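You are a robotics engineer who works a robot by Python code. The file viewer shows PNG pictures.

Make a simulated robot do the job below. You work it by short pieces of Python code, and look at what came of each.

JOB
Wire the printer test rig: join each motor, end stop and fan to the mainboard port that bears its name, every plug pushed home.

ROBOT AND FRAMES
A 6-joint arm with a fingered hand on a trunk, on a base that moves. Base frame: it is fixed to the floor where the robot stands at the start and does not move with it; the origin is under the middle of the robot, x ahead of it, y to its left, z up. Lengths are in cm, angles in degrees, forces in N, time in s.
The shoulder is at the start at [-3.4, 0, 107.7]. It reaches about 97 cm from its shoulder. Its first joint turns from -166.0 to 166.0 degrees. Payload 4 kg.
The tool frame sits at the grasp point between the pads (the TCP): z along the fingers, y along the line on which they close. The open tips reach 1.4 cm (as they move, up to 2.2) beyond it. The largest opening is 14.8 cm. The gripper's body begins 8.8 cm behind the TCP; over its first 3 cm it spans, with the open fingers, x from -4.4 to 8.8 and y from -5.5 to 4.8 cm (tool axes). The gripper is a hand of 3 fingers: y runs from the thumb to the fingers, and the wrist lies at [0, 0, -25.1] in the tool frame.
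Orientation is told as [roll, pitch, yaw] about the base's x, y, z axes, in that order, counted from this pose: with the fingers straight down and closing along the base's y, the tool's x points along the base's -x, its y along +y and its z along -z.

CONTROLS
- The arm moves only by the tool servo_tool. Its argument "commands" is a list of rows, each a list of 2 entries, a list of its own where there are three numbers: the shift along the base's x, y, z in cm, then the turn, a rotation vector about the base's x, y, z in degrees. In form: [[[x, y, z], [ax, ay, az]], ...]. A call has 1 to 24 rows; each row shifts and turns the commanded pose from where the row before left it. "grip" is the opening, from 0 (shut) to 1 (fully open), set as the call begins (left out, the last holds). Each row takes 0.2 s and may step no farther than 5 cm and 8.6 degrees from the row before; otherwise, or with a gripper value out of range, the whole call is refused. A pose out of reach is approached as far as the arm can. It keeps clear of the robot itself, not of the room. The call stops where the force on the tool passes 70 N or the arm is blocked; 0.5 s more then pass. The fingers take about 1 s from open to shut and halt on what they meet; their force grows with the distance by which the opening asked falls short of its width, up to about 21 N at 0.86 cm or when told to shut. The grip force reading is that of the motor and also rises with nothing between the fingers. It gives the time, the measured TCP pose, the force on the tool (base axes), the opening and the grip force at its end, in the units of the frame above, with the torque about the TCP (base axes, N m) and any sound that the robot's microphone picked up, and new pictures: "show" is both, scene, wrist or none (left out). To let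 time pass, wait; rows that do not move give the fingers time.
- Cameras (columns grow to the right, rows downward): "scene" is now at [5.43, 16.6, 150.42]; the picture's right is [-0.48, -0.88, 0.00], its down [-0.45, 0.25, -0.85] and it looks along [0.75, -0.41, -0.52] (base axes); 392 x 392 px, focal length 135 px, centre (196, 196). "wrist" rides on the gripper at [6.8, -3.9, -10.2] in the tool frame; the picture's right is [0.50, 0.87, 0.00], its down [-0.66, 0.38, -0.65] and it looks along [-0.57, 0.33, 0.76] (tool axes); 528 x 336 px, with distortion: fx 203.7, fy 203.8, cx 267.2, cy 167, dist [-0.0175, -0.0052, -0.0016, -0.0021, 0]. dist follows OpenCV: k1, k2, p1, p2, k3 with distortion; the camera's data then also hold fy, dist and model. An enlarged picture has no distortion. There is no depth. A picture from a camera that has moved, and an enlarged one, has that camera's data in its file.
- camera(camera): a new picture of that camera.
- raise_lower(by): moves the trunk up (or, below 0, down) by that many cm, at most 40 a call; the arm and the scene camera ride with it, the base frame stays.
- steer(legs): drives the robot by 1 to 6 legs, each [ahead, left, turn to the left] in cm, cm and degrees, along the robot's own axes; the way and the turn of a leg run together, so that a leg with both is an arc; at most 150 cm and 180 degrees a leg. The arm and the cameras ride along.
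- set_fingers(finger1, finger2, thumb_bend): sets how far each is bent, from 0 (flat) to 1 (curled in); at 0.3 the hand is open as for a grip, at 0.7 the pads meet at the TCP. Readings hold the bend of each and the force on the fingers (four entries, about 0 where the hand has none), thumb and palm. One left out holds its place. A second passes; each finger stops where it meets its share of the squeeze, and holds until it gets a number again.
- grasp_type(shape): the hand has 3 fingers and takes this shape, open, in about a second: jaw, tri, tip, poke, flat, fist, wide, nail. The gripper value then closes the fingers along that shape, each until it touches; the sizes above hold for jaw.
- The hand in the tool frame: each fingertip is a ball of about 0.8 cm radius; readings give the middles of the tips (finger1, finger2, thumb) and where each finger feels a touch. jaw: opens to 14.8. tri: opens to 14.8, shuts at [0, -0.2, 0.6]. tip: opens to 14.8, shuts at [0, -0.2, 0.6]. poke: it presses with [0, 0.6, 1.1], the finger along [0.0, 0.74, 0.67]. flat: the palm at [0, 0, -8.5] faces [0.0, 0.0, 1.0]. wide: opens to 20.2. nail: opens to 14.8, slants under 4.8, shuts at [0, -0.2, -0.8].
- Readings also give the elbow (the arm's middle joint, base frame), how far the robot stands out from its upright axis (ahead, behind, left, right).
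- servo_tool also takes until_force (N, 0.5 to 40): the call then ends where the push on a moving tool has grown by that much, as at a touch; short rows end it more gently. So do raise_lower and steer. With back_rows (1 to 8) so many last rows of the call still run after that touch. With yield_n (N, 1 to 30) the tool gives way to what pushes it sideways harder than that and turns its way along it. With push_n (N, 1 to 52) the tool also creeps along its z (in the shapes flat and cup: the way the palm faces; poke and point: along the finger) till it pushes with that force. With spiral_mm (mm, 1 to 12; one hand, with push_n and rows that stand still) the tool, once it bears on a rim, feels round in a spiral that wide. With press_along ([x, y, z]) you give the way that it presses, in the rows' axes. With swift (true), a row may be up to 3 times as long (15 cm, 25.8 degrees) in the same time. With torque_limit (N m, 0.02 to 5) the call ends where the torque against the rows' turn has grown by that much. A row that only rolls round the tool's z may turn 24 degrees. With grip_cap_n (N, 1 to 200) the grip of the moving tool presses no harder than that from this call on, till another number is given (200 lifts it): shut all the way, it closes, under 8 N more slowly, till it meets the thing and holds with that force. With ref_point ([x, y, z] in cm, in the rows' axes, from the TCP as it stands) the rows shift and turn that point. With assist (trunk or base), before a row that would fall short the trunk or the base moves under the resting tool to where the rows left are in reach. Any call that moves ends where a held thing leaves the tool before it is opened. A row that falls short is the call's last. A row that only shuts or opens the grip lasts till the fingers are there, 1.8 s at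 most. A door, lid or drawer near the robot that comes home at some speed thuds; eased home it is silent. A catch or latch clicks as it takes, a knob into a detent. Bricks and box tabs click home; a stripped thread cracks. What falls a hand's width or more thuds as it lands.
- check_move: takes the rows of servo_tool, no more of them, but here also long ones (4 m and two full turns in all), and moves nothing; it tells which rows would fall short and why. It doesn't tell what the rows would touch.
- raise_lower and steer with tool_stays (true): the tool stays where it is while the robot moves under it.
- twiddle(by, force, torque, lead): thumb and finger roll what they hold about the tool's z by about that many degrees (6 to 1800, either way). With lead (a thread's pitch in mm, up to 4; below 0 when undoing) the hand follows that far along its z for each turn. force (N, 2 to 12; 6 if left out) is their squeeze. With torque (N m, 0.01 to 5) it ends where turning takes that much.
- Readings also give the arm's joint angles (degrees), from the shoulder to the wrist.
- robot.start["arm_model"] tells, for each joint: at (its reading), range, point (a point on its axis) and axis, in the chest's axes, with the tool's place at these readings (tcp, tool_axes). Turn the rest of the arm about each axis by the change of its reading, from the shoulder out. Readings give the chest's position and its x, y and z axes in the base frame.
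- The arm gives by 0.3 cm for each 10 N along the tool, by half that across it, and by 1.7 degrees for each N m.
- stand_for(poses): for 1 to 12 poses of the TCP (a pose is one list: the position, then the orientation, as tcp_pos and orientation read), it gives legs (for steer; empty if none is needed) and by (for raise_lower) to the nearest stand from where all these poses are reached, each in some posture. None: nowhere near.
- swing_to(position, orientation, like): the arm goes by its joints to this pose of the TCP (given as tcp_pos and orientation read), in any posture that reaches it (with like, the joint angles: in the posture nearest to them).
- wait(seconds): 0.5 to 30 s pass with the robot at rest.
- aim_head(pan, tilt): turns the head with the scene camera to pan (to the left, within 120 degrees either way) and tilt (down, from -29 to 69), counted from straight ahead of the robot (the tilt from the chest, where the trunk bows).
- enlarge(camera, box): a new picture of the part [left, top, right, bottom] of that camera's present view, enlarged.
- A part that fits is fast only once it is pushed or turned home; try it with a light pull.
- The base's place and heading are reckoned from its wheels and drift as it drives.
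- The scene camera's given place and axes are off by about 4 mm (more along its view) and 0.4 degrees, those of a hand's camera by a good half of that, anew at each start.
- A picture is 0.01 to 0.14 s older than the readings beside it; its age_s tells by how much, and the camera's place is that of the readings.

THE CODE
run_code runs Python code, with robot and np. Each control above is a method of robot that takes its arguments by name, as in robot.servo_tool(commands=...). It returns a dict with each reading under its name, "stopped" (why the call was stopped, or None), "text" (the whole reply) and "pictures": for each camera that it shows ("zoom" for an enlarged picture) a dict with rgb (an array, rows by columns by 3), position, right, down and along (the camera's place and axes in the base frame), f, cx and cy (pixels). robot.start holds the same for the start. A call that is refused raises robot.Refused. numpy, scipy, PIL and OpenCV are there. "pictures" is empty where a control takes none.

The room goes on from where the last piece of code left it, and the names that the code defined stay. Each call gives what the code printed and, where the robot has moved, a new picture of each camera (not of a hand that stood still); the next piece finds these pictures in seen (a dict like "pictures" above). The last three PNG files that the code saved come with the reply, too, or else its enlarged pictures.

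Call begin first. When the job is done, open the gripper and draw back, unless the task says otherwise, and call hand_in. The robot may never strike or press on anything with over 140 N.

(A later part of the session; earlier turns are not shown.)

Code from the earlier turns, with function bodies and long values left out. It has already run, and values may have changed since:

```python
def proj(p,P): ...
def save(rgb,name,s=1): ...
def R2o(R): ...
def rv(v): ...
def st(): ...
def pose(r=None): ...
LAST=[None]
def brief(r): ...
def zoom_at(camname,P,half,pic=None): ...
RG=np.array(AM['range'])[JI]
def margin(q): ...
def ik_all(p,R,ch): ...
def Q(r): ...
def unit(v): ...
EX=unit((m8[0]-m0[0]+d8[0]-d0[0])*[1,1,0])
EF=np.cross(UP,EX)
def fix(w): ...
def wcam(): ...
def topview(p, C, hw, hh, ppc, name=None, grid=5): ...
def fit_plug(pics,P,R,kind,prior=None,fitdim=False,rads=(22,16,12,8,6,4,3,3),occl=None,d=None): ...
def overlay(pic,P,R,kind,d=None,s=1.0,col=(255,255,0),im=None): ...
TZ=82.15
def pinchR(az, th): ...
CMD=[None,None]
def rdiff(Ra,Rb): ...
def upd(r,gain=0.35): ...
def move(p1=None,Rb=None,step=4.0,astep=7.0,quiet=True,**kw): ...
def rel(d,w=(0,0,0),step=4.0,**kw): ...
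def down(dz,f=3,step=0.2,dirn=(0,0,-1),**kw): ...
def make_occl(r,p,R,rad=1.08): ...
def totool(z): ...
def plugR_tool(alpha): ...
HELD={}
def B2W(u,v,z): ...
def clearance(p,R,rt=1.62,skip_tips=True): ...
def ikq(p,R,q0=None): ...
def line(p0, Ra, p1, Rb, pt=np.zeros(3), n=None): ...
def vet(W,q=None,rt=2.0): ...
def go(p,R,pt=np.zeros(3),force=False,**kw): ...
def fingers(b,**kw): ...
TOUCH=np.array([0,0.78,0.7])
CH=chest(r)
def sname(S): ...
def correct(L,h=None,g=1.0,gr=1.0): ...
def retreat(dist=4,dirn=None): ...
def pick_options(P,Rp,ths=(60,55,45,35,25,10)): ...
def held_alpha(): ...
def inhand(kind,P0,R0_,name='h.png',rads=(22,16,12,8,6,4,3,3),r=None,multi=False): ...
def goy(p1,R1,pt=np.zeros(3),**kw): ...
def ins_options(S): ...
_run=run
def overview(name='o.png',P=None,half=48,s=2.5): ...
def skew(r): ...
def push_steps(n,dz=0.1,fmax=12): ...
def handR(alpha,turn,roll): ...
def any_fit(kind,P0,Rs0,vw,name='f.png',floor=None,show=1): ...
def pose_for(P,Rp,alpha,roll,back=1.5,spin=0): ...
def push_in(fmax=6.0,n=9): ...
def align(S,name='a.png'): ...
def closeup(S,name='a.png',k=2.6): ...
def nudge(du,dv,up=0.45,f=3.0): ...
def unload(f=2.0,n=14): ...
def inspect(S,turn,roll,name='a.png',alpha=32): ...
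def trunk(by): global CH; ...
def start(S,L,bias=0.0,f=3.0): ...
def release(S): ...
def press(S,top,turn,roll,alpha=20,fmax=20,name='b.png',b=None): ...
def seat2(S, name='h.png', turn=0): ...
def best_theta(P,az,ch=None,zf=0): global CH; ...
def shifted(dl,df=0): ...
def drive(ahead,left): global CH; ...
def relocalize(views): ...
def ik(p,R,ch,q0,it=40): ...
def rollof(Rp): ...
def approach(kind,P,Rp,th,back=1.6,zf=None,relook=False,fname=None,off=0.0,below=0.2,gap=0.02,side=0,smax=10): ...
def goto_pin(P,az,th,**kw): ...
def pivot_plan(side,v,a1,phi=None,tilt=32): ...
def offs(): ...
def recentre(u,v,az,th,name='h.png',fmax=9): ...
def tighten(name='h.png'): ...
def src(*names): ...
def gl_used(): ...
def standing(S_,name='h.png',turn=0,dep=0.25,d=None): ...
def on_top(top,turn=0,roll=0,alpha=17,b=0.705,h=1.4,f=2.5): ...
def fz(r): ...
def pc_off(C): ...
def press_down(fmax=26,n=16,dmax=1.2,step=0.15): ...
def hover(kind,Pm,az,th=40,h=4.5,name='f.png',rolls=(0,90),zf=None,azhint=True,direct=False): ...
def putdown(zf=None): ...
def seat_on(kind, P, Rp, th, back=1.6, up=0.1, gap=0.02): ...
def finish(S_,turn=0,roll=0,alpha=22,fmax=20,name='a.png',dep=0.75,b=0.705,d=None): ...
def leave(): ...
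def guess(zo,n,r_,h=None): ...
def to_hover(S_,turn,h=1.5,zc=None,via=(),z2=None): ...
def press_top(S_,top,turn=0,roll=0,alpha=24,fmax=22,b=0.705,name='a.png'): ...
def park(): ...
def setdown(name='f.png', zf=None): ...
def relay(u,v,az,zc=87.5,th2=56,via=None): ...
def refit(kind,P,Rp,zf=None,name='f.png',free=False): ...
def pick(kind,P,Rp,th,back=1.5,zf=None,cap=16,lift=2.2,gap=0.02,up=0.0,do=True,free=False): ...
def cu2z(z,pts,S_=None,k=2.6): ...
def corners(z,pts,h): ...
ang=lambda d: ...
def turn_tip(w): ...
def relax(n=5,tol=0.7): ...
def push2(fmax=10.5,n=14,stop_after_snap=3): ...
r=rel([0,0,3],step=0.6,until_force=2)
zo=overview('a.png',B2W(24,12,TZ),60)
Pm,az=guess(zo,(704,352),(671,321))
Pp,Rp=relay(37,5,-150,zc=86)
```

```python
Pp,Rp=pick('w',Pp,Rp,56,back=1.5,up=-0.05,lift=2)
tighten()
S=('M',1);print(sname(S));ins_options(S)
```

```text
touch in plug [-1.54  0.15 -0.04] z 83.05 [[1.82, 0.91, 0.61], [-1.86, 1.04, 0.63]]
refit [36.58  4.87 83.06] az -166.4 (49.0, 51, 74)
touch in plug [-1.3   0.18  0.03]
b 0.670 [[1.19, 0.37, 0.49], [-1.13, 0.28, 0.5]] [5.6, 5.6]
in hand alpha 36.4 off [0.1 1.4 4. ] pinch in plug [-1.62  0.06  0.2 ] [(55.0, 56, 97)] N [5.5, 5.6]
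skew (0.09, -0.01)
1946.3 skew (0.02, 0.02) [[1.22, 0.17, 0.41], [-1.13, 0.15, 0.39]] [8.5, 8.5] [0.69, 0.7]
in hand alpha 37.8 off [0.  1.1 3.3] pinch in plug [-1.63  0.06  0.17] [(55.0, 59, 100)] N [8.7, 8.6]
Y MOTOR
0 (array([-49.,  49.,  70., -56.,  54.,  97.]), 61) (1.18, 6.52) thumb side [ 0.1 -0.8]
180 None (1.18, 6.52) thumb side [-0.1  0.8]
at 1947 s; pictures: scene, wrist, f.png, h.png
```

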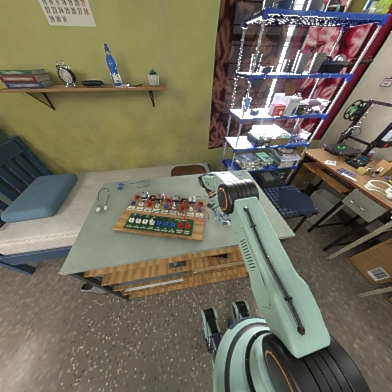

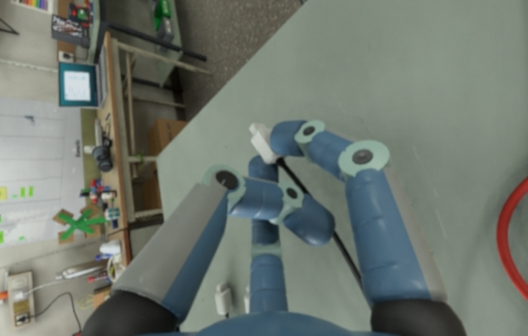

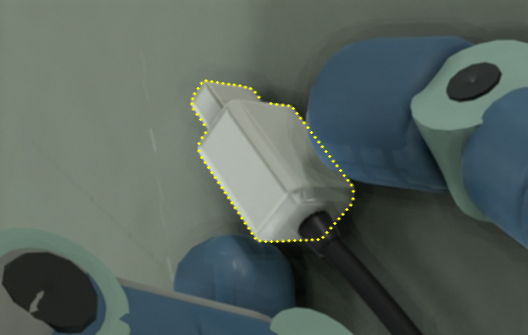

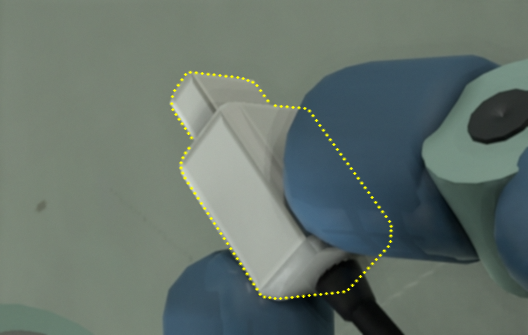

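```python
_inhand=inhand
def inhand(kind,P0,R0_,name='h.png',rads=(22,16,12,8,6,4,3,3),r=None,multi=False):
    r=r or st();upd(r,0);w=wcam();zt=totool(w);u,v=proj(zt,P0-0.6*R0_[:,0]);hw,hh=47,30
    z=fix(robot.enlarge(camera='wrist',box=[int(u-hw),int(v-hh),int(u+hw),int(v+hh)])['pictures']['zoom']);zt=totool(z)
    ft=np.array(r['fingertips']);mid=(ft[0]+ft[1])/2;oc=make_occl(r,np.zeros(3),np.eye(3))
    def pr(P,R):
        q=R.T@(mid-P);return np.array([(P+q[0]*R[:,0]-mid)[0]/0.1])
    best=fit_plug([zt],P0,R0_,kind,prior=pr,rads=(8,6,4,3,3),occl=oc)
    for da,dl in ([(0,0),(10,0),(-10,0),(0,0.3),(0,-0.3)] if multi else [(0,0)]):
        if best[3][0][0]>0.85*best[3][0][1] and best[3][0][0]>45:break
        Rn=rv([da,0,0]);f=fit_plug([zt],mid+Rn@(P0+dl*R0_[:,0]-mid),Rn@R0_,kind,prior=pr,rads=rads,occl=oc)
        if f[3][0][0]>best[3][0][0]:best=f
    P,R=best[:2];poor=best[3][0][0]<0.38*best[3][0][2]
    if poor and name is None: print('in-hand fit poor, kept the old pose',best[3]);return HELD['P'],HELD['R']
    HELD.update(P=P,R=R,kind=kind,z=z,q=best[3][0]);al=held_alpha()
    print('in hand alpha %.1f'%al,'off',rdiff(R,plugR_tool(al)@rv([HELD.get('roll',0),0,0])).round(1),'pinch in plug',R.T@(mid-P),best[3],'N',r['finger forces'][:2],'POOR' if poor else '')
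    if name:save(overlay(zt,P,R,kind),name)
    return P,R
r=to_hover(S,0,zc=101,via=[B2W(14,1,112)],z2=96)
L=align(S,'a.png');print(skew(LAST[0]),fz(LAST[0]))
```

```text
in hand alpha 42.4 off [0.1 0.3 3.5] pinch in plug [-1.64  0.02  0.27] [(40.0, 49, 99)] N [8.5, 8.5] 
tip-slot [0.12 0.3  1.53] rot [-0.7  0.2  0.2] alpha 43.0 plug (28.0, 46, 77) slots [(36, 36), (36, 36), (36, 36)] init 0.97 shift [-0.19  0.32 -0.01]
tip-slot [ 0.06 -0.01  0.55] rot [-0.2 -0.2  0.2] alpha 43.6 plug (22.0, 28, 77) slots [(32, 33), (32, 36), (36, 36)] init 0.89 shift [-0.32  0.24 -0.13]
(0.09, 0.01) [ 0.12 -0.05  0.16]
at 1964 s; pictures: scene, wrist, a.png
```

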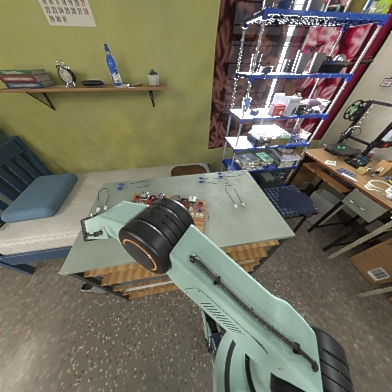

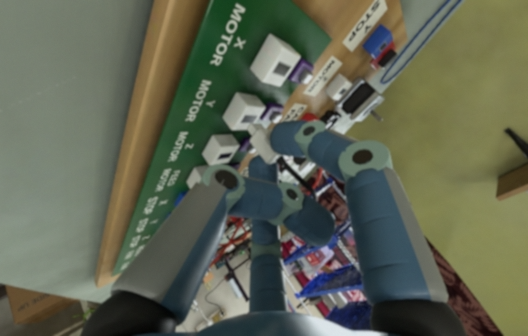

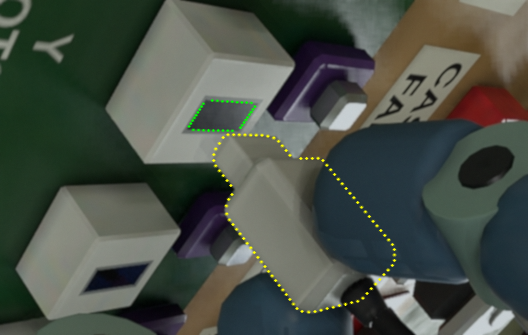

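```python
def start2(S_,L,bv=-0.04,bu=0.0,f=1.6):
    L=dict(L);L['e']=L['e']-bv*EF-bu*EX
    r=correct(L,L['e'][2],g=0.9,gr=0.5);h=L['e'][2];zt=r['tcp_pos'][2]
    r=down(max(h-0.05,0.1),2.0,0.08)
    r=push_in(f,8);print('beyond rim by %.2f'%(zt-r['tcp_pos'][2]-h))
    return closeup(S_)
z=start2(S,L)
```

```text
push [(88.73, -0.2), (88.54, 0.0), (88.41, 1.0), (88.42, 3.2)] F uv [0.2 0.1] skew (0.01, 0.0) [8.9, 9.4]
beyond rim by 0.26
at 1970 s; pictures: scene, wrist, a.png
```

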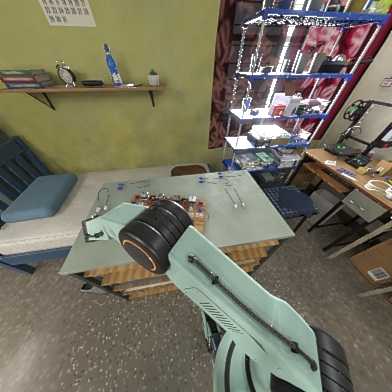

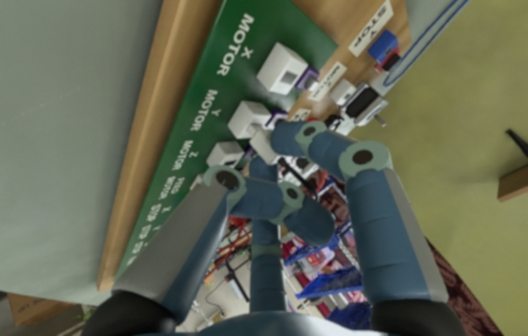

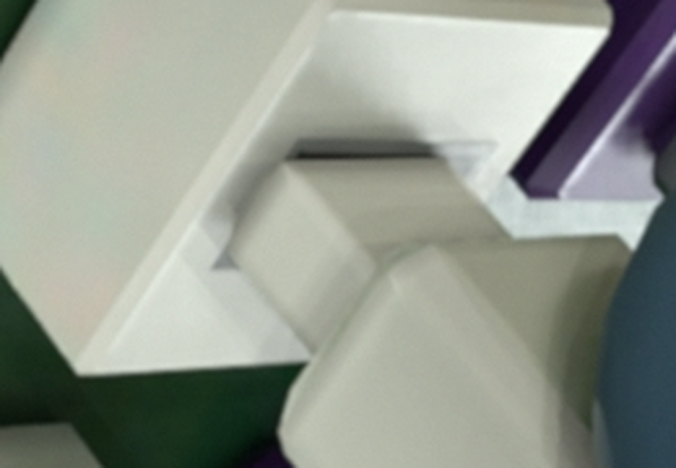

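```python
z=nudge(0.03,0.13,f=1.6)
```

```text
push [(88.46, -0.0), (88.55, 0.7), (88.43, 1.4), (88.25, 2.5)] F uv [ 0.2 -0.2] skew (0.01, 0.0) [8.9, 9.1]
at 1976 s; pictures: scene, wrist, a.png
```

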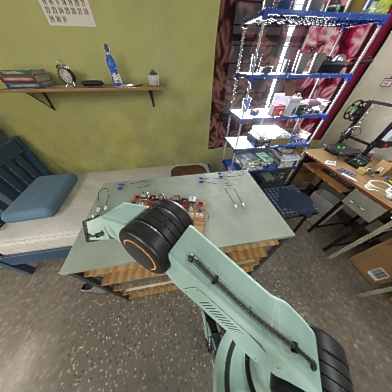

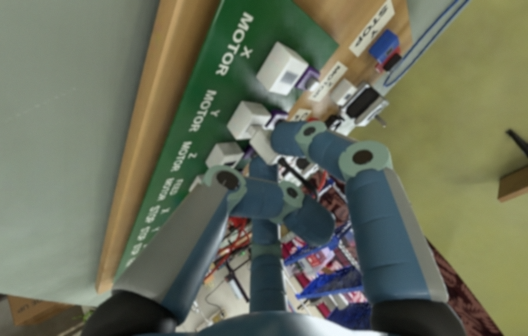

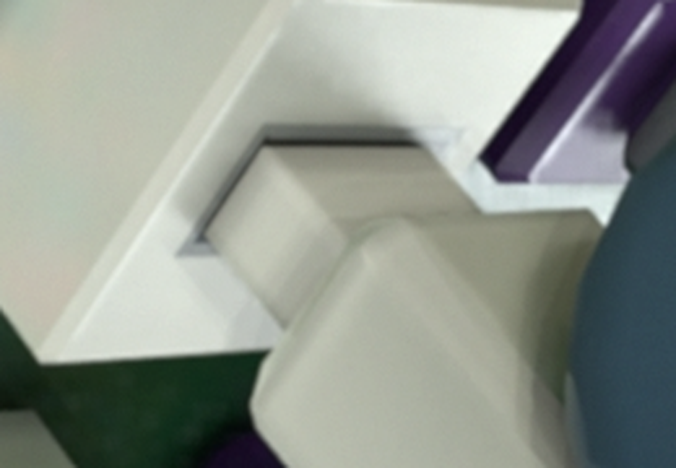

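```python
ok=push2(9.5,12,2);z=closeup(S)
```

```text
[ heard: snap ]
push [(88.2, 3.6, -0.3), (88.33, 4.2, -0.2), (88.2, 5.6, 0.0), (88.12, 6.2, 0.0), (88.12, 5.8, -0.6), (88.07, 6.7, -0.6), (87.92, 7.8, -1.0), (87.93, 8.1, -1.1), (87.92, 8.5, -1.3), (87.66, 7.2, -0.8), (87.35, 7.1, -0.5), (87.33, 6.9, 0.1)] F uv [1.  0.1] skew (0.07, 0.04) [9.4, 10.2] snap
at 1988 s; pictures: scene, wrist, a.png
```

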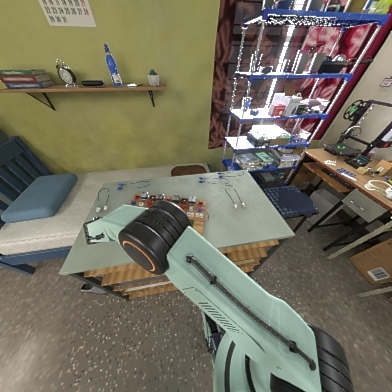

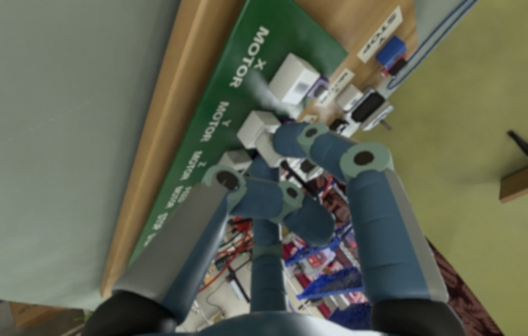

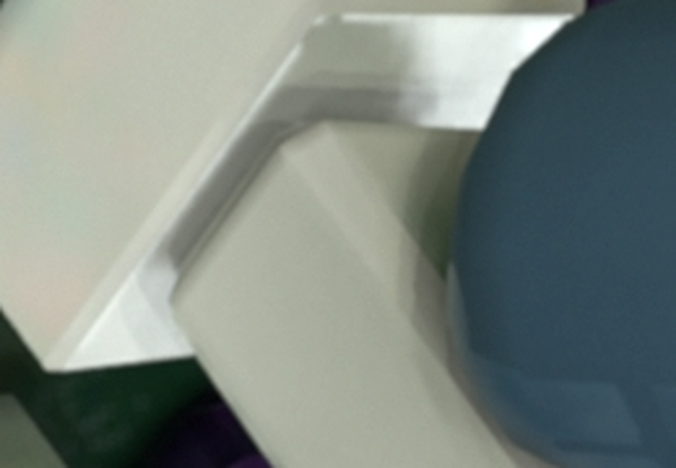

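```python
ok=push2(9.5,3,2)
finish(S,alpha=24,fmax=20,d=np.array([-0.22,0.27,0]))
```

```text
push [(87.43, 8.7, 0.3), (87.39, 9.6, -0.9)] F uv [ 0.7 -0.9] skew (0.04, -0.12) [9.8, 10.2] no snap
hand-based minus vision-based top [-0.1   0.09]
[[0.73, 0.48, 0.57], [-0.77, 0.35, 0.69]] [0.0, 0.0]
touch True PC-top [ 0.12 -0.03  0.86] [0.2, 0.5, 1.1] [[0.73, 0.48, 0.57], [-0.77, 0.35, 0.69]] [0.0, 0.0]
[(0.04, 2.3), (0.09, 4.9), (0.14, 5.6), (0.33, 6.8), (0.43, 8.2), (0.55, 10.3), (0.42, 14.6), (0.54, 14.2), (0.48, 17.4), (0.32, 21.4)] Fuv [1.9 0.8] [[0.83, 0.45, 0.69], [-0.86, 0.58, 0.74]] [10.1, 13.5]
[0.02 0.01 0.55]
at 2025 s; pictures: scene, wrist, b.png, a.png
```

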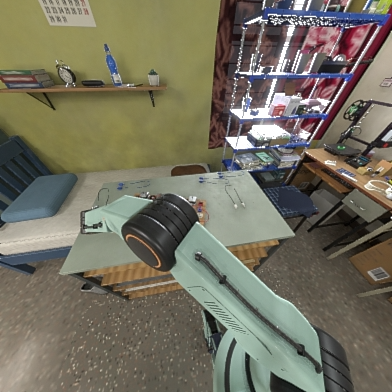

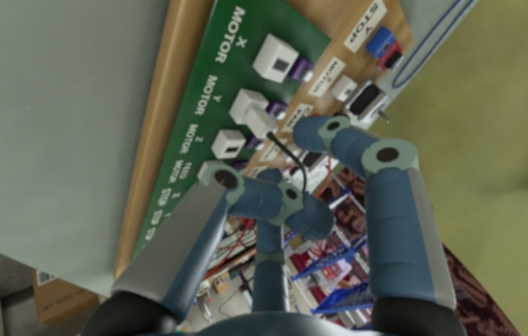

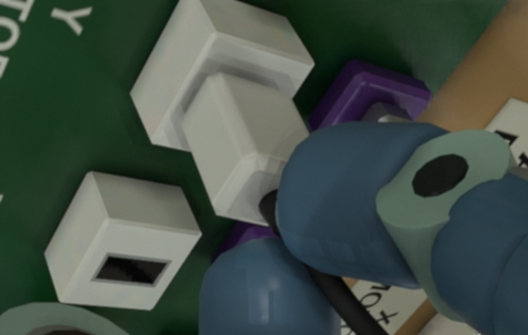

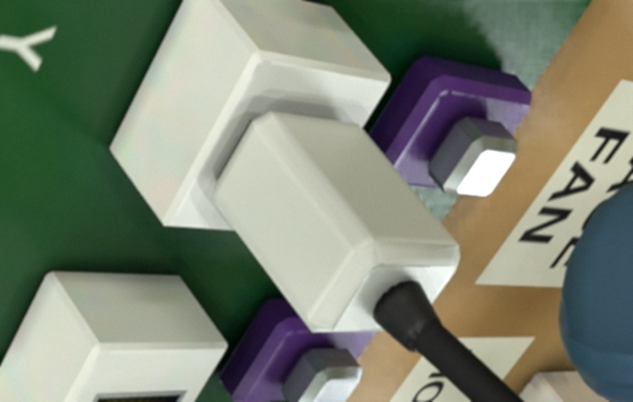

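```python
def leave(front=1.0):
    fingers(0.585);th=unit(-CMD[1][:,1]*[1,1,0]);r=retreat(5,unit(-CMD[1][:,2]+front*th))
    if r['stopped']: raise RuntimeError('caught')
    r=retreat(6,unit(-CMD[1][:,2]))
    if r['stopped']: raise RuntimeError('caught')
    save(wcam()['rgb'],'b.png');park()
leave()
zo=overview('a.png',B2W(16,14,TZ),66)
```

```text
at 2036 s; pictures: scene, wrist, b.png, a.png
```

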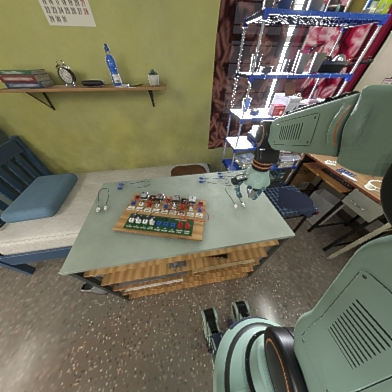

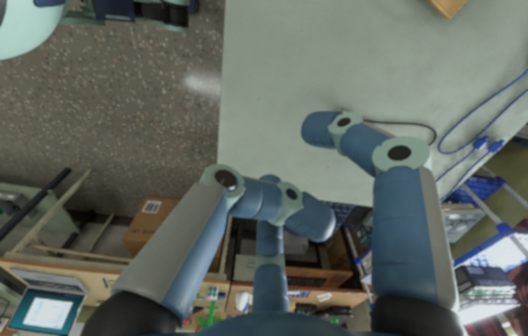

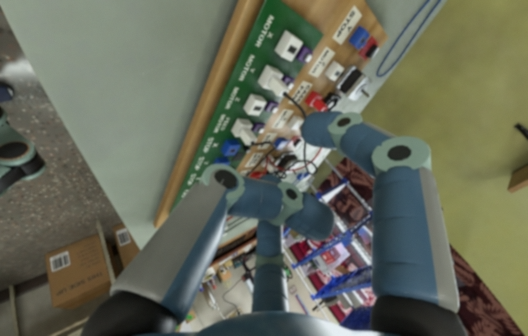

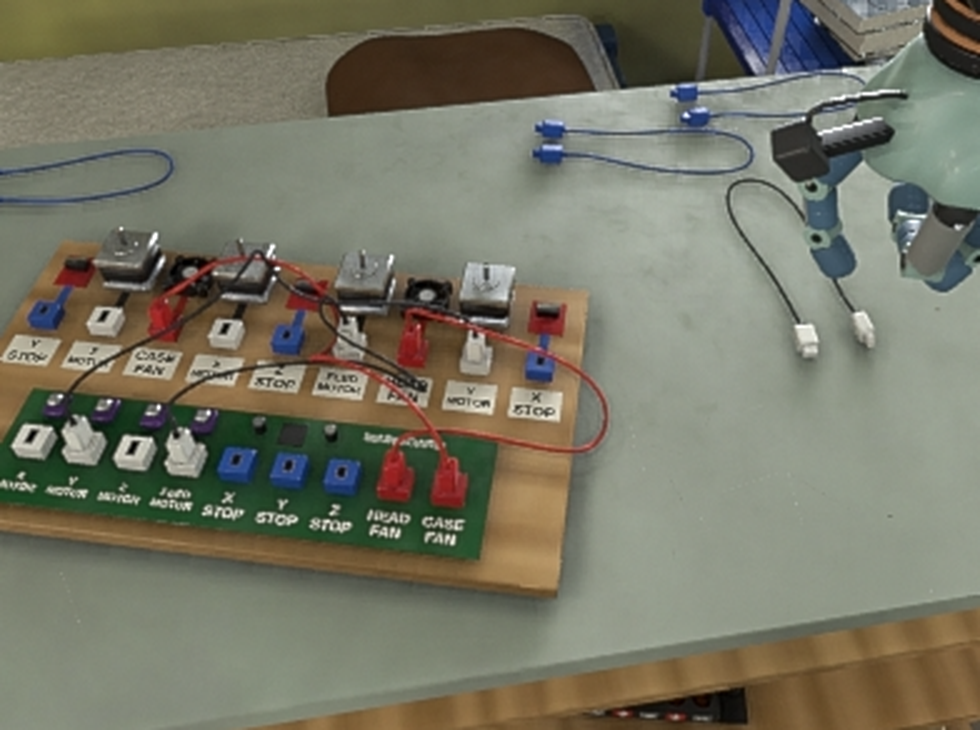

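```python
goy([42,-62,104],pinchR(150,0),step=3.5)
zb=zoom_at('scene',np.array([88,-55,TZ]),42)
im=topview(zb,np.array([84,-54,TZ+0.3]),26,26,17,'a.png')
for P_ in ([92,-58,TZ+0.9],[95,-62,TZ+0.9],[99,-44,TZ+0.9],[100,-57,TZ+0.9],[102,-70,TZ+0.9]):
    out=[]
    for th in (20,35,50,60):
        a_=np.degrees(np.arctan2(P_[1]+29,P_[0]-6));R=pinchR(a_,th);p=np.array(P_)-R@np.array([0,0.4,0.6]);q=ikq(p,R);out.append((th,None if q is None else (round(margin(q)),round(q[2]))))
    print(P_,out)
```

```text
[92, -58, 83.05000000000001] [(20, None), (35, None), (50, (-1, 52)), (60, (-12, 61))]
[95, -62, 83.05000000000001] [(20, None), (35, None), (50, (-7, 18)), (60, (39, 41))]
[99, -44, 83.05000000000001] [(20, None), (35, None), (50, (-7, 29)), (60, (-8, 45))]
[100, -57, 83.05000000000001] [(20, None), (35, None), (50, None), (60, None)]
[102, -70, 83.05000000000001] [(20, None), (35, None), (50, None), (60, None)]
at 2038 s; pictures: scene, wrist, a.png
```

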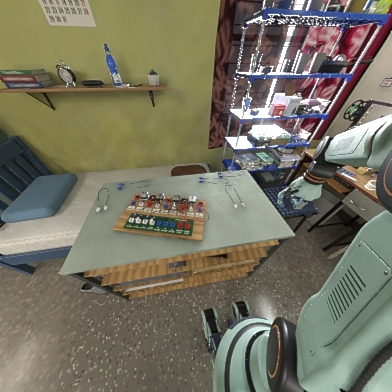

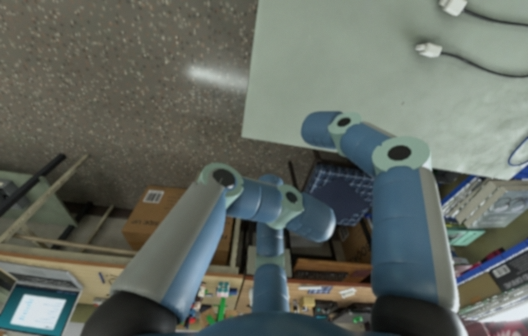

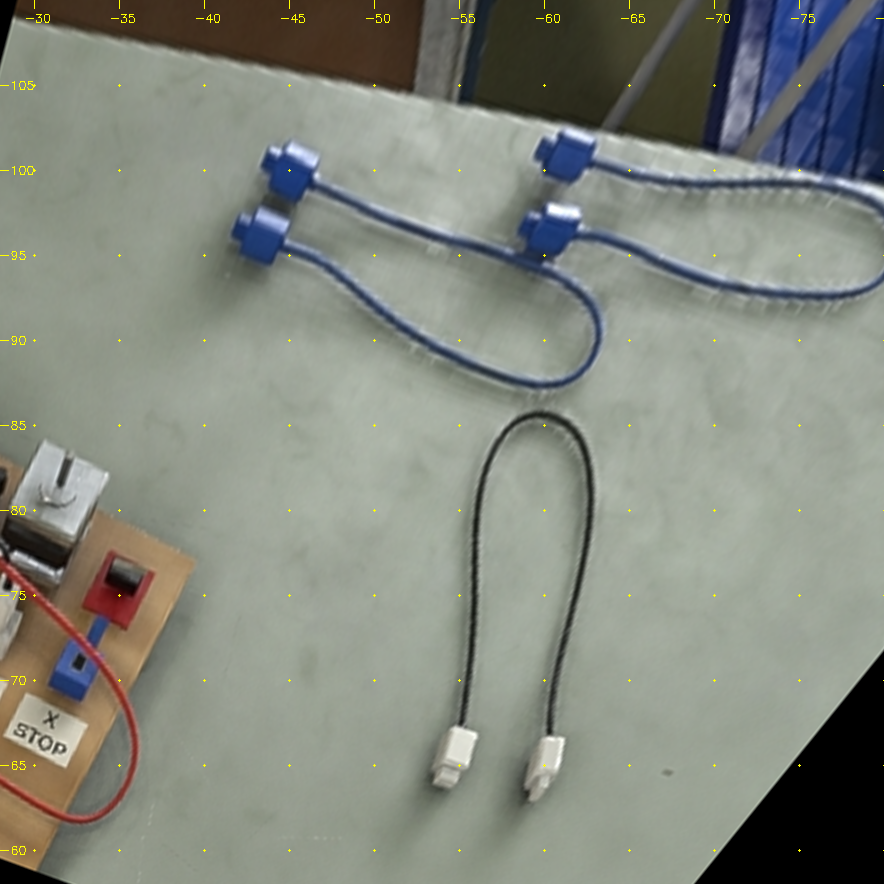

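```python
print(RG)
for P_ in ([55,-45],[65,-48],[75,-48],[83,-48],[88,-50]):
    out=[]
    for az in range(-180,180,20):
        R=pinchR(az,55);p=np.r_[P_,TZ+0.9]-R@TOUCH;c=[q for q in ik_all(p,R,CH) if margin(q)>4]
        cl=clearance(p,R,2.1)[0]
        out.append('%d:%s'%(az,('ok' if cl>0.5 else 'hit')+('' if any(q[4]>0 for q in c) else 'f') if c else '-'))
    print(P_,' '.join(out))
print(robot.stand_for(poses=[[100,-62,83.6]+list(R2o(pinchR(-19,58)))])['text'])
```

```text
[[-164.  164.]
 [ -84.  118.]
 [   2.  147.]
 [-164.  164.]
 [-115.  115.]
 [-172.  172.]]
[55, -45] -180:ok -160:ok -140:ok -120:ok -100:ok -80:ok -60:ok -40:ok -20:- 0:ok 20:ok 40:ok 60:ok 80:ok 100:ok 120:ok 140:ok 160:-
[65, -48] -180:- -160:- -140:- -120:ok -100:ok -80:ok -60:ok -40:ok -20:- 0:ok 20:ok 40:ok 60:ok 80:ok 100:ok 120:- 140:- 160:-
[75, -48] -180:- -160:- -140:- -120:- -100:hit -80:hit -60:ok -40:ok -20:- 0:ok 20:ok 40:ok 60:ok 80:- 100:- 120:- 140:- 160:-
[83, -48] -180:- -160:- -140:- -120:- -100:- -80:ok -60:ok -40:ok -20:okf 0:ok 20:ok 40:ok 60:- 80:- 100:- 120:- 140:- 160:-
[88, -50] -180:- -160:- -140:- -120:- -100:- -80:- -60:ok -40:ok -20:ok 0:ok 20:ok 40:ok 60:- 80:- 100:- 120:- 140:- 160:-
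legs: [[30.0, -67.5, 0.0], [0.0, 0.0, -60.0]]
by: 0.0
at 2038 s; pictures: scene, wrist
```

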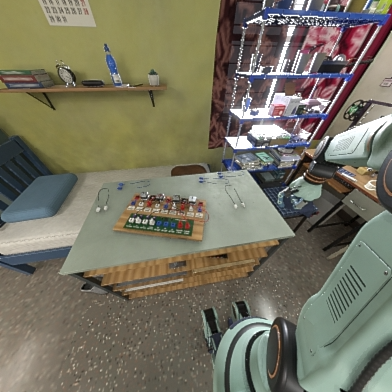

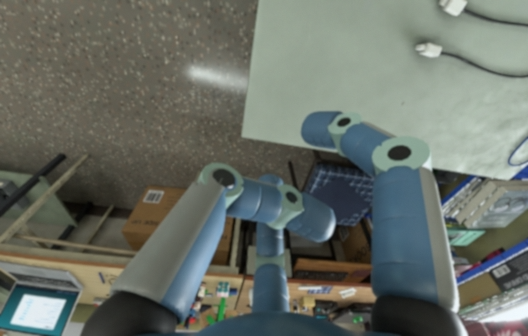

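```python
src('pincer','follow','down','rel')
PK=np.array([0,0.6,1.1])
Rk=pinchR(10,50)
goy(np.array([62,-50,100])-Rk@PK,Rk,PK,step=3,astep=6)
r=robot.grasp_type(shape='poke');CMD[0]=None;upd(r);print(r['text'])
for az_ in (0,10,20):
  for th_ in (45,50,55):
    R_=pinchR(az_,th_);q=ikq(np.array([91,-56.5,TZ])-R_@PK,R_);print(az_,th_,None if q is None else (q.round(),round(margin(q))))
```

```text
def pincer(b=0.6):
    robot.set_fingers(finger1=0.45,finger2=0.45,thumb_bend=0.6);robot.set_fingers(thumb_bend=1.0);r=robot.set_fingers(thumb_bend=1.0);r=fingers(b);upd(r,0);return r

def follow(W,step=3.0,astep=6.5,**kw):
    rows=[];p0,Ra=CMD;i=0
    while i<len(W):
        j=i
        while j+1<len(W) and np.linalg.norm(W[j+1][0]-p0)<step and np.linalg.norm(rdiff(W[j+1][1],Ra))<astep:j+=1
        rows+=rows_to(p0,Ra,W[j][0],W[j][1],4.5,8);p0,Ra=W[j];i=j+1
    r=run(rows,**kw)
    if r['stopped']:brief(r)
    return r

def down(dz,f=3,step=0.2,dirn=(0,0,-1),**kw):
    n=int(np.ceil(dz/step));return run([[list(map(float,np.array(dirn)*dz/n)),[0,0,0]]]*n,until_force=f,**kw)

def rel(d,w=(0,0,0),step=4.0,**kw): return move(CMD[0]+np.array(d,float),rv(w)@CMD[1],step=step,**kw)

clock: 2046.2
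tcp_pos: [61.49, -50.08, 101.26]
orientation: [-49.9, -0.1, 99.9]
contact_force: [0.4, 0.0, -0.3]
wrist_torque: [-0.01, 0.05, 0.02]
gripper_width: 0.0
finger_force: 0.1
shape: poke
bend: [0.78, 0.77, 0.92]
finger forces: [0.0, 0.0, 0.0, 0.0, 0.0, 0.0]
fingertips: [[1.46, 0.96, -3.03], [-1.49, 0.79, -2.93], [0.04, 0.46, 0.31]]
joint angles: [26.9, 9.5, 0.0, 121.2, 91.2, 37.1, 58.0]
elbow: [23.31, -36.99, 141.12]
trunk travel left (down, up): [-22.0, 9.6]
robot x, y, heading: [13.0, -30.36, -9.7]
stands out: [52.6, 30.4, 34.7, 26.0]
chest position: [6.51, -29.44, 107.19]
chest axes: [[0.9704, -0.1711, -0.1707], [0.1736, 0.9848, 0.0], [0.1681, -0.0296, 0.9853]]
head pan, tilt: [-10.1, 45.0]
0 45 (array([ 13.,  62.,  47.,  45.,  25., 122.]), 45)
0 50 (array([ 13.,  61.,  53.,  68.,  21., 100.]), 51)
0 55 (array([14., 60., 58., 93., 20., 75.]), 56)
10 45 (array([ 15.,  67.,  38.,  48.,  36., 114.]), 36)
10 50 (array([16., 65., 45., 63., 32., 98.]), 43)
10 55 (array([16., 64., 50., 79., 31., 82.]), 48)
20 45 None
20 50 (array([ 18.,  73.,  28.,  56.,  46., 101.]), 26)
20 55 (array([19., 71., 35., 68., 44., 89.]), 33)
at 2046 s; pictures: scene, wrist
```

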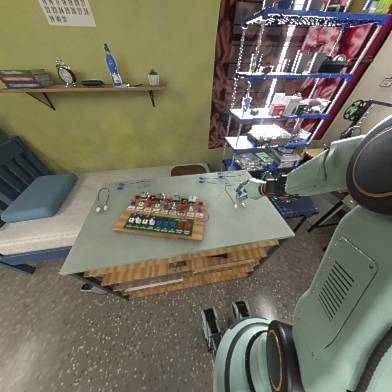

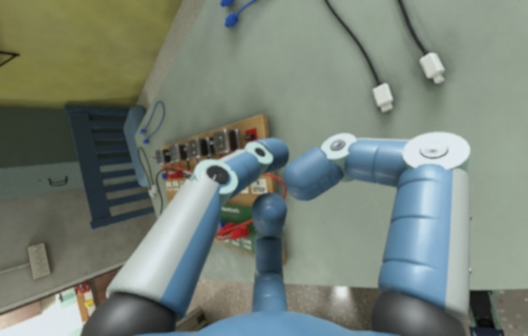

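```python
TB=np.array([0.04,0.46,0.31])
Rk=pinchR(3,47)
H=np.array([91,-56,TZ+0.8])
goy(H+[0,0,8]-Rk@TB,Rk,TB,step=2.5)
go(H+[0,0,3.5]-Rk@TB,Rk,TB,step=1.5,until_force=3)
w1=wcam();im=topview(w1,np.array([92,-54,TZ+0.2]),20,14,20,'a.png')
```

```text
at 2052 s; pictures: scene, wrist, a.png
```

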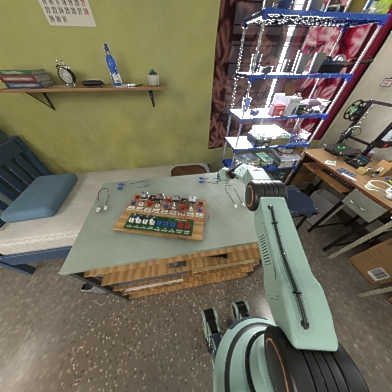

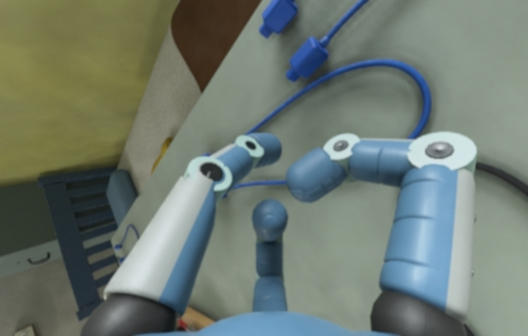

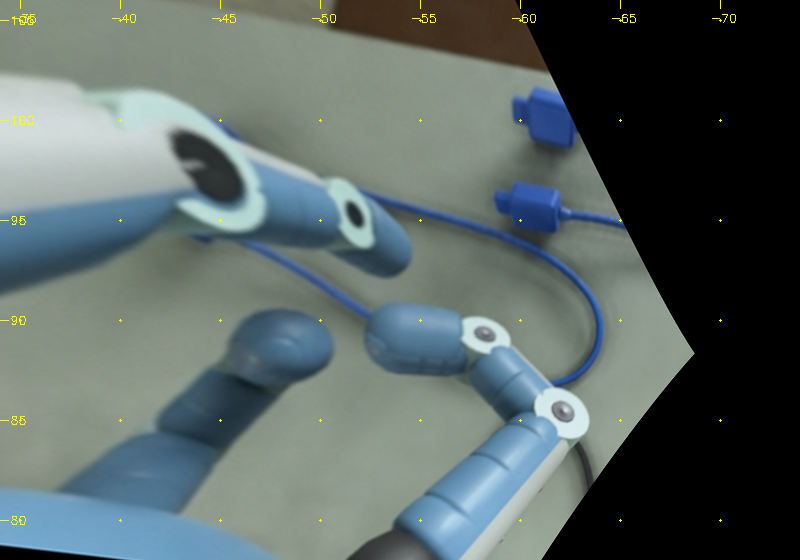

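```python
def drag(path,Rk,stepc=1.2,f=1.2):
    r=down(4.0,1.8,0.15);print('touch z',(CMD[0]+CMD[1]@TB)[2]-TZ,bool(r['stopped']),r['finger forces'][:5])
    if not r['stopped']:return
    for X in path:
        a=CMD[0]+CMD[1]@TB;d=np.r_[X,a[2]]-a;n=int(np.linalg.norm(d)/stepc)+1
        for k in range(0,n,5):
            m=min(5,n-k);F=fz(LAST[0]);dz=np.clip((F[2]-f)*0.03,-0.08,0.2)
            r=_run([[list(d/n+[0,0,dz/m]),[0,0,0]]]*m,gain=0)
            F=fz(r)
            if r['stopped'] or np.linalg.norm(F)>12:brief(r);return
        print((CMD[0]+CMD[1]@TB).round(2),F)
go(np.array([90.8,-59,TZ+3.0])-Rk@TB,Rk,TB,step=1.5,until_force=3)
drag([(85,-52.5),(76,-48.5)],Rk)
zb=zoom_at('scene',np.array([82,-52,TZ]),42);im=topview(zb,np.array([80,-54,TZ+0.3]),26,26,15,'a.png')
```

```text
touch z 0.3418574580076097 True [0.1, 0.0, 0.0, 0.0, 1.2]
[ 85.   -52.5   82.47] [ 0.5 -0.3  1.1]
[ 76.   -48.5   82.46] [ 0.1 -0.1  2.7]
at 2064 s; pictures: scene, wrist, a.png
```

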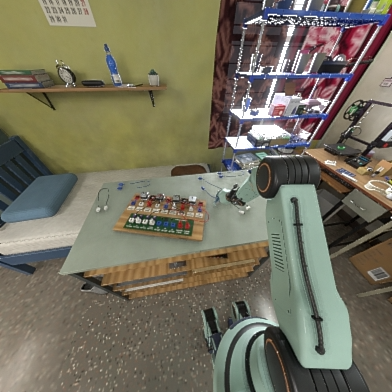

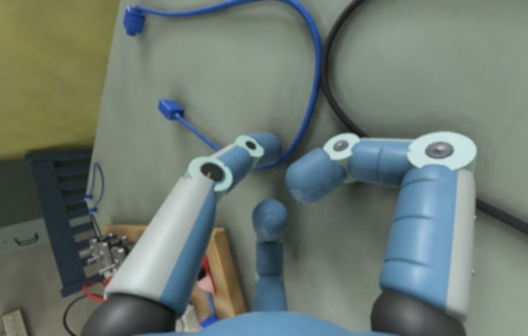

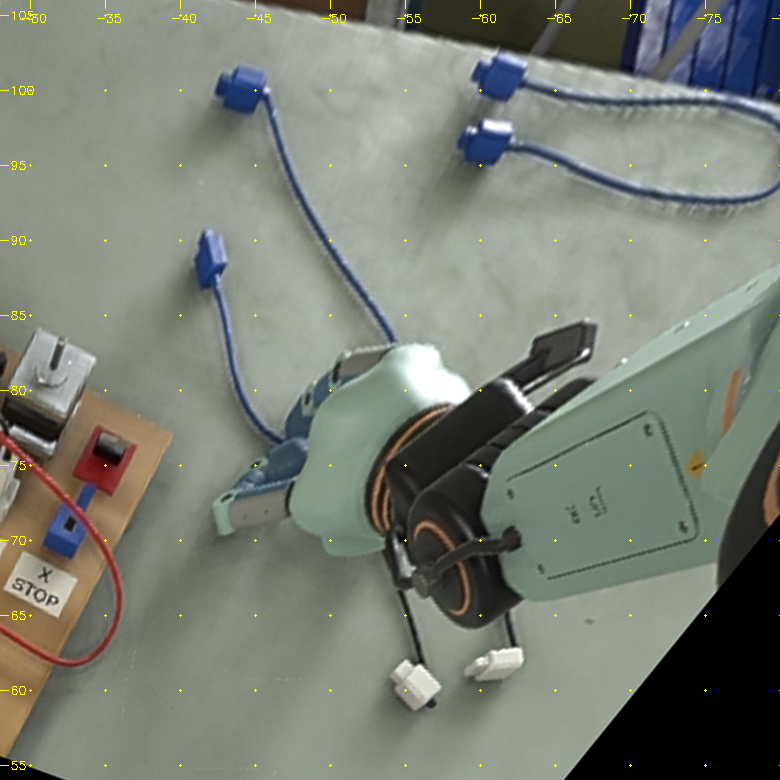

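```python
def drag_on(path,stepc=1.2,f=1.2):
    for X in path:
        a=CMD[0]+CMD[1]@TB;d=np.r_[X,a[2]]-a;n=int(np.linalg.norm(d)/stepc)+1
        for k in range(0,n,4):
            m=min(4,n-k);F=fz(LAST[0]);dz=np.clip((F[2]-f)*0.03,-0.08,0.2)
            r=_run([[list(d/n+[0,0,dz/m]),[0,0,0]]]*m,gain=0)
            F=fz(r)
            if r['stopped'] or np.linalg.norm(F)>12:brief(r);return
        print((CMD[0]+CMD[1]@TB).round(2),F)
print(vet(line(CMD[0],CMD[1],CMD[0]+[-19,5,0],CMD[1],TB)))
drag_on([(67,-45),(57,-43)])
rel([1,0,0.3],gain=0);rel([0,0,8],step=1.5)
zb=zoom_at('scene',np.array([75,-50,TZ]),42);im=topview(zb,np.array([75,-54,TZ+0.3]),26,28,15,'a.png')
```

```text
{'ok': False, 'margin': 10, 'clear': 5.8, 'table': -0.23, 'jump': 2, 'q': array([ 16.,  28., 137., 146.,  44.,   7.])}
[ 67.   -45.    82.58] [-0.1 -0.2  1.4]
[ 57.   -43.    82.56] [0.7 0.2 0.2]
at 2076 s; pictures: scene, wrist, a.png
```

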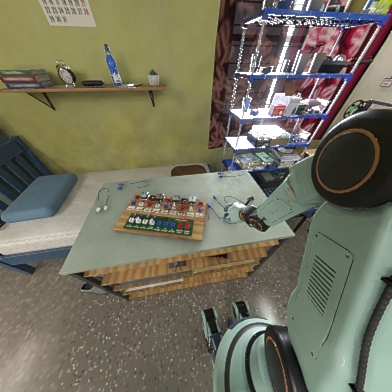

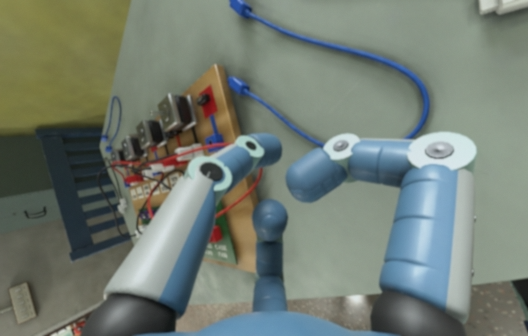

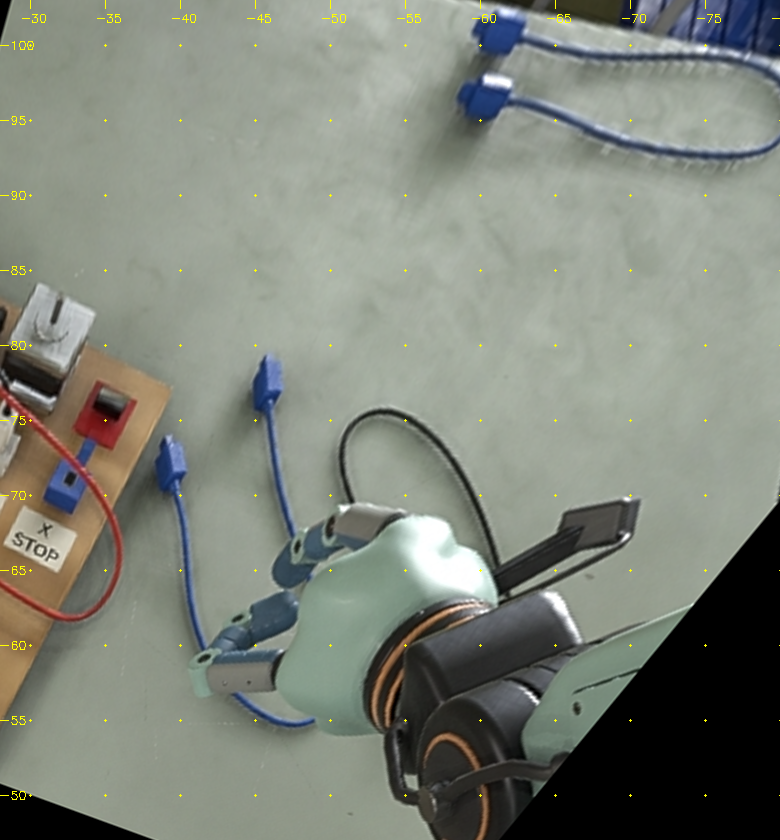

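```python
def poke_low(R):
    # lowest other part of the hand relative to the underside of the thumb's tip
    P_=np.array([[1.5,0.9,-3.0,0.85],[-1.5,0.9,-3,0.85],[2.8,1.7,-2.3,0.95],[-2.8,1.7,-2.3,0.95],[4.9,2.9,-4.9,1.05],[-4.9,2.9,-4.9,1.05],[0,4.8,-11,0.2],[0,0,-22,5],[0,0,-25,5],[7.3,-4.2,-11,1.9]])
    return round(float((((P_[:,:3]-TB)@R.T)[:,2]-P_[:,3]).min()+0.8),2)
for X in ([97,-64],[97.5,-61],[95.4,-60.8]):
  for th_ in (52,56,60,64):
    o=[]
    for az_ in (-30,-22,-15,-8,0):
        R_=pinchR(az_,th_);c=[q for q in ik_all(np.r_[X,TZ+0.6]-R_@TB,R_,CH) if margin(q)>3]
        o.append((az_,[(round(q[2]),round(q[3]),round(q[4]),round(q[5])) for q in c if q[4]>0]))
    print(X,th_,poke_low(R_),[k for k in o if k[1]])
```

```text
[97, -64] 52 0.48 []
[97, -64] 56 0.28 []
[97, -64] 60 0.08 []
[97, -64] 64 -0.16 []
[97.5, -61] 52 0.48 []
[97.5, -61] 56 0.28 []
[97.5, -61] 60 0.08 []
[97.5, -61] 64 -0.16 [(-30, [(16, -55, 15, -119)]), (-22, [(26, -42, 4, -135)]), (-15, [(25, 62, 7, 118)]), (-8, [(12, 55, 17, 122)])]
[95.4, -60.8] 52 0.48 [(-15, [(21, 16, 22, 163)])]
[95.4, -60.8] 56 0.28 [(-30, [(29, -40, 16, -132)]), (-22, [(33, -10, 10, -167)]), (-15, [(32, 32, 11, 147)]), (-8, [(28, 47, 19, 127)])]
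[95.4, -60.8] 60 0.08 [(-30, [(36, -72, 12, -101)]), (-22, [(39, -58, 2, -119), (39, -55, 2, -122)]), (-15, [(38, 77, 6, 102)]), (-8, [(34, 75, 15, 100)]), (0, [(23, 66, 26, 106)])]
[95.4, -60.8] 64 -0.16 [(-30, [(40, -108, 12, -65)]), (-22, [(42, -160, 6, -17)]), (-15, [(42, 133, 9, 45)]), (-8, [(39, 104, 15, 70)]), (0, [(30, 85, 24, 86)])]
at 2076 s; pictures: none, as the robot has not moved
```

```python
Rk=pinchR(-5,52)
goy(np.array([78,-55,96])-Rk@TB,Rk,TB,step=2.5,astep=4)
r=trunk(-12);print(r['chest axes'],r['stands out'],r['trunk travel left (down, up)'],Q(r))
for X in ([97,-64],[97,-66],[97.5,-61]):
  for th_ in (52,56,60):
    o=[]
    for az_ in (-30,-22,-15,-8,0):
        R_=pinchR(az_,th_);c=[q for q in ik_all(np.r_[X,TZ+0.6]-R_@TB,R_,CH) if margin(q)>3]
        o.append((az_,[(round(q[2]),round(q[3]),round(q[4]),round(q[5])) for q in c if q[4]>0]))
    print(X,th_,poke_low(R_),[k for k in o if k[1]])
```

```text
chest [  6.7  -29.41  95.69] None
[[0.9617, -0.1696, -0.2153], [0.1736, 0.9848, 0.0], [0.212, -0.0374, 0.9765]] [70.0, 31.8, 34.8, 26.0] [-10.0, 21.6] [ 17.   17.7  89.4  63.5  21.5 107.5]
[97, -64] 52 0.48 []
[97, -64] 56 0.28 []
[97, -64] 60 0.08 [(-30, [(12, -20, 26, -155)]), (-15, [(20, 23, 22, 157)])]
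[97, -66] 52 0.48 []
[97, -66] 56 0.28 []
[97, -66] 60 0.08 []
[97.5, -61] 52 0.48 []
[97.5, -61] 56 0.28 []
[97.5, -61] 60 0.08 [(-30, [(24, -31, 22, -142)]), (-15, [(29, 22, 17, 158)]), (-8, [(23, 38, 23, 139)])]
at 2081 s; pictures: scene, wrist
```

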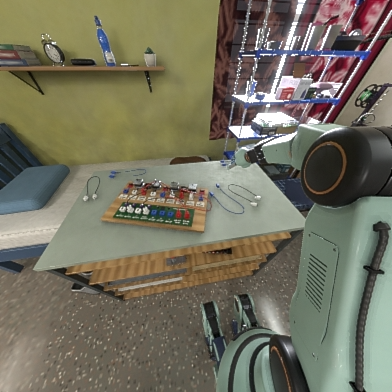

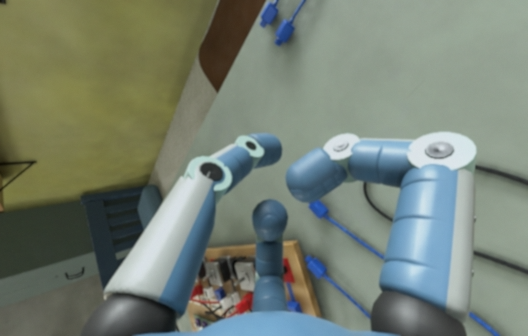

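```python
Rk=pinchR(-11,59)
H=np.array([96.5,-63.5,TZ+3.2])
goy(H+[-6,1,4]-Rk@TB,Rk,TB,step=2,astep=3)
r=go(H-Rk@TB,Rk,TB,step=1.2,until_force=3);brief(r)
w1=wcam();im=topview(w1,np.array([97,-64,TZ+0.3]),14,10,28,'a.png');print(pose(st())[0]+pose()[1]@TB)
```

```text
tcp [96.4, -63.51, 85.79] o [-58.9, 0.1, 78.9] F [-0.4, -0.1, -0.3] w 0.0 gf 0.0 J [14.6, 63.0, 0.0, 24.9, 32.2, 24.7, 146.0] stop None
[ 96.43 -63.56  85.26]
at 2087 s; pictures: scene, wrist, a.png
```

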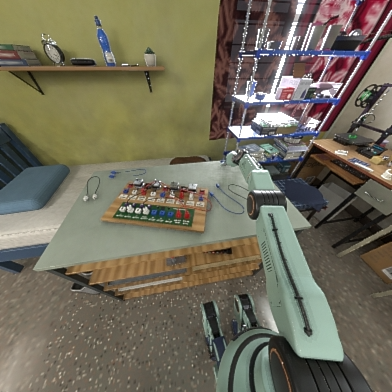

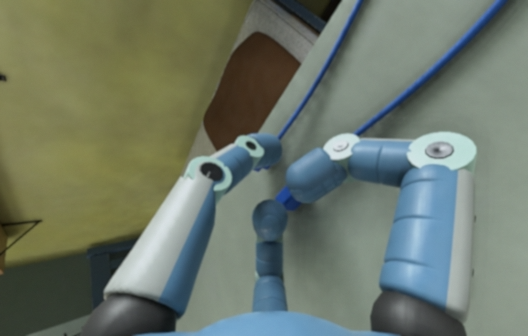

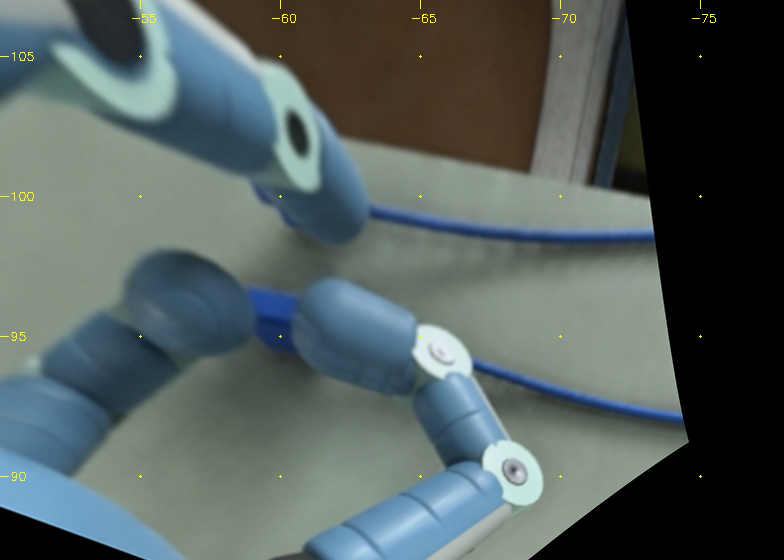

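```python
go(np.array([96.2,-64.4,TZ+2.5])-Rk@TB,Rk,TB,step=1.0,until_force=3)
drag([(92,-63.5),(87,-62)],Rk,stepc=0.8)
w1=wcam();im=topview(w1,np.array([92,-64,TZ+0.3]),18,12,22,'a.png')
```

```text
touch z 0.5659440674204888 True [0.4, 0.5, 0.1, 0.1, 0.0]
[ 92.   -63.5   82.78] [ 0.2 -0.6  1.1]
[ 87.   -62.    82.79] [-0.3 -1.1  2.5]
at 2096 s; pictures: scene, wrist, a.png
```

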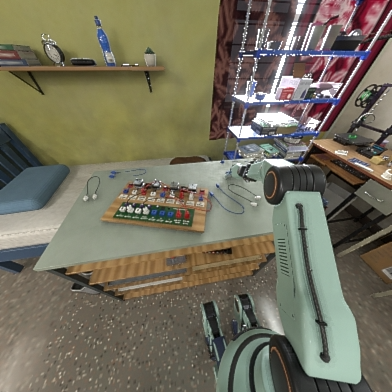

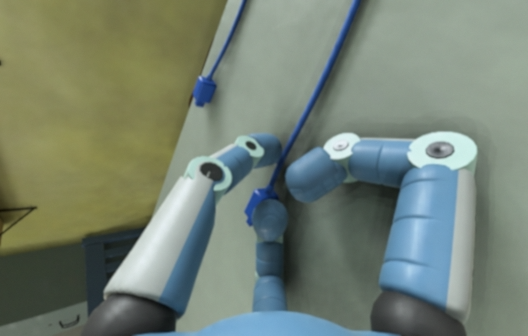

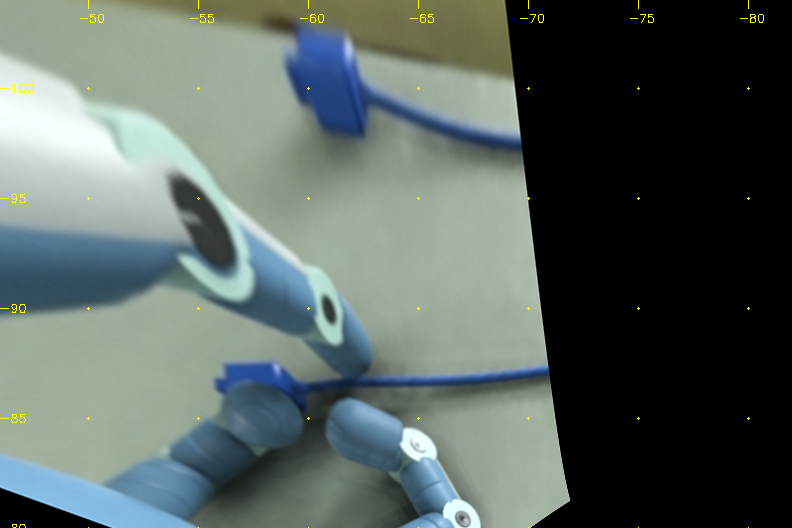

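```python
a=CMD[0]+CMD[1]@TB;Rk=pinchR(-8,49)
move(a+[0.2,0,0]-Rk@TB,Rk,astep=2,gain=0)
r=down(0.6,1.5,0.1);print((CMD[0]+CMD[1]@TB)[2]-TZ,r['finger forces'])
drag_on([(80,-65),(70,-68)],stepc=0.8)
w1=wcam();im=topview(w1,np.array([82,-64,TZ+0.3]),20,20,16,'a.png')
```

```text
0.44899519127353926 [0.1, 0.1, 0.0, 0.1, 1.2, 0.0]
[ 80.   -65.    82.61] [-0.6  0.5  1.8]
[ 70.  -68.   82.6] [0.7 0.2 0.8]
at 2108 s; pictures: scene, wrist, a.png
```

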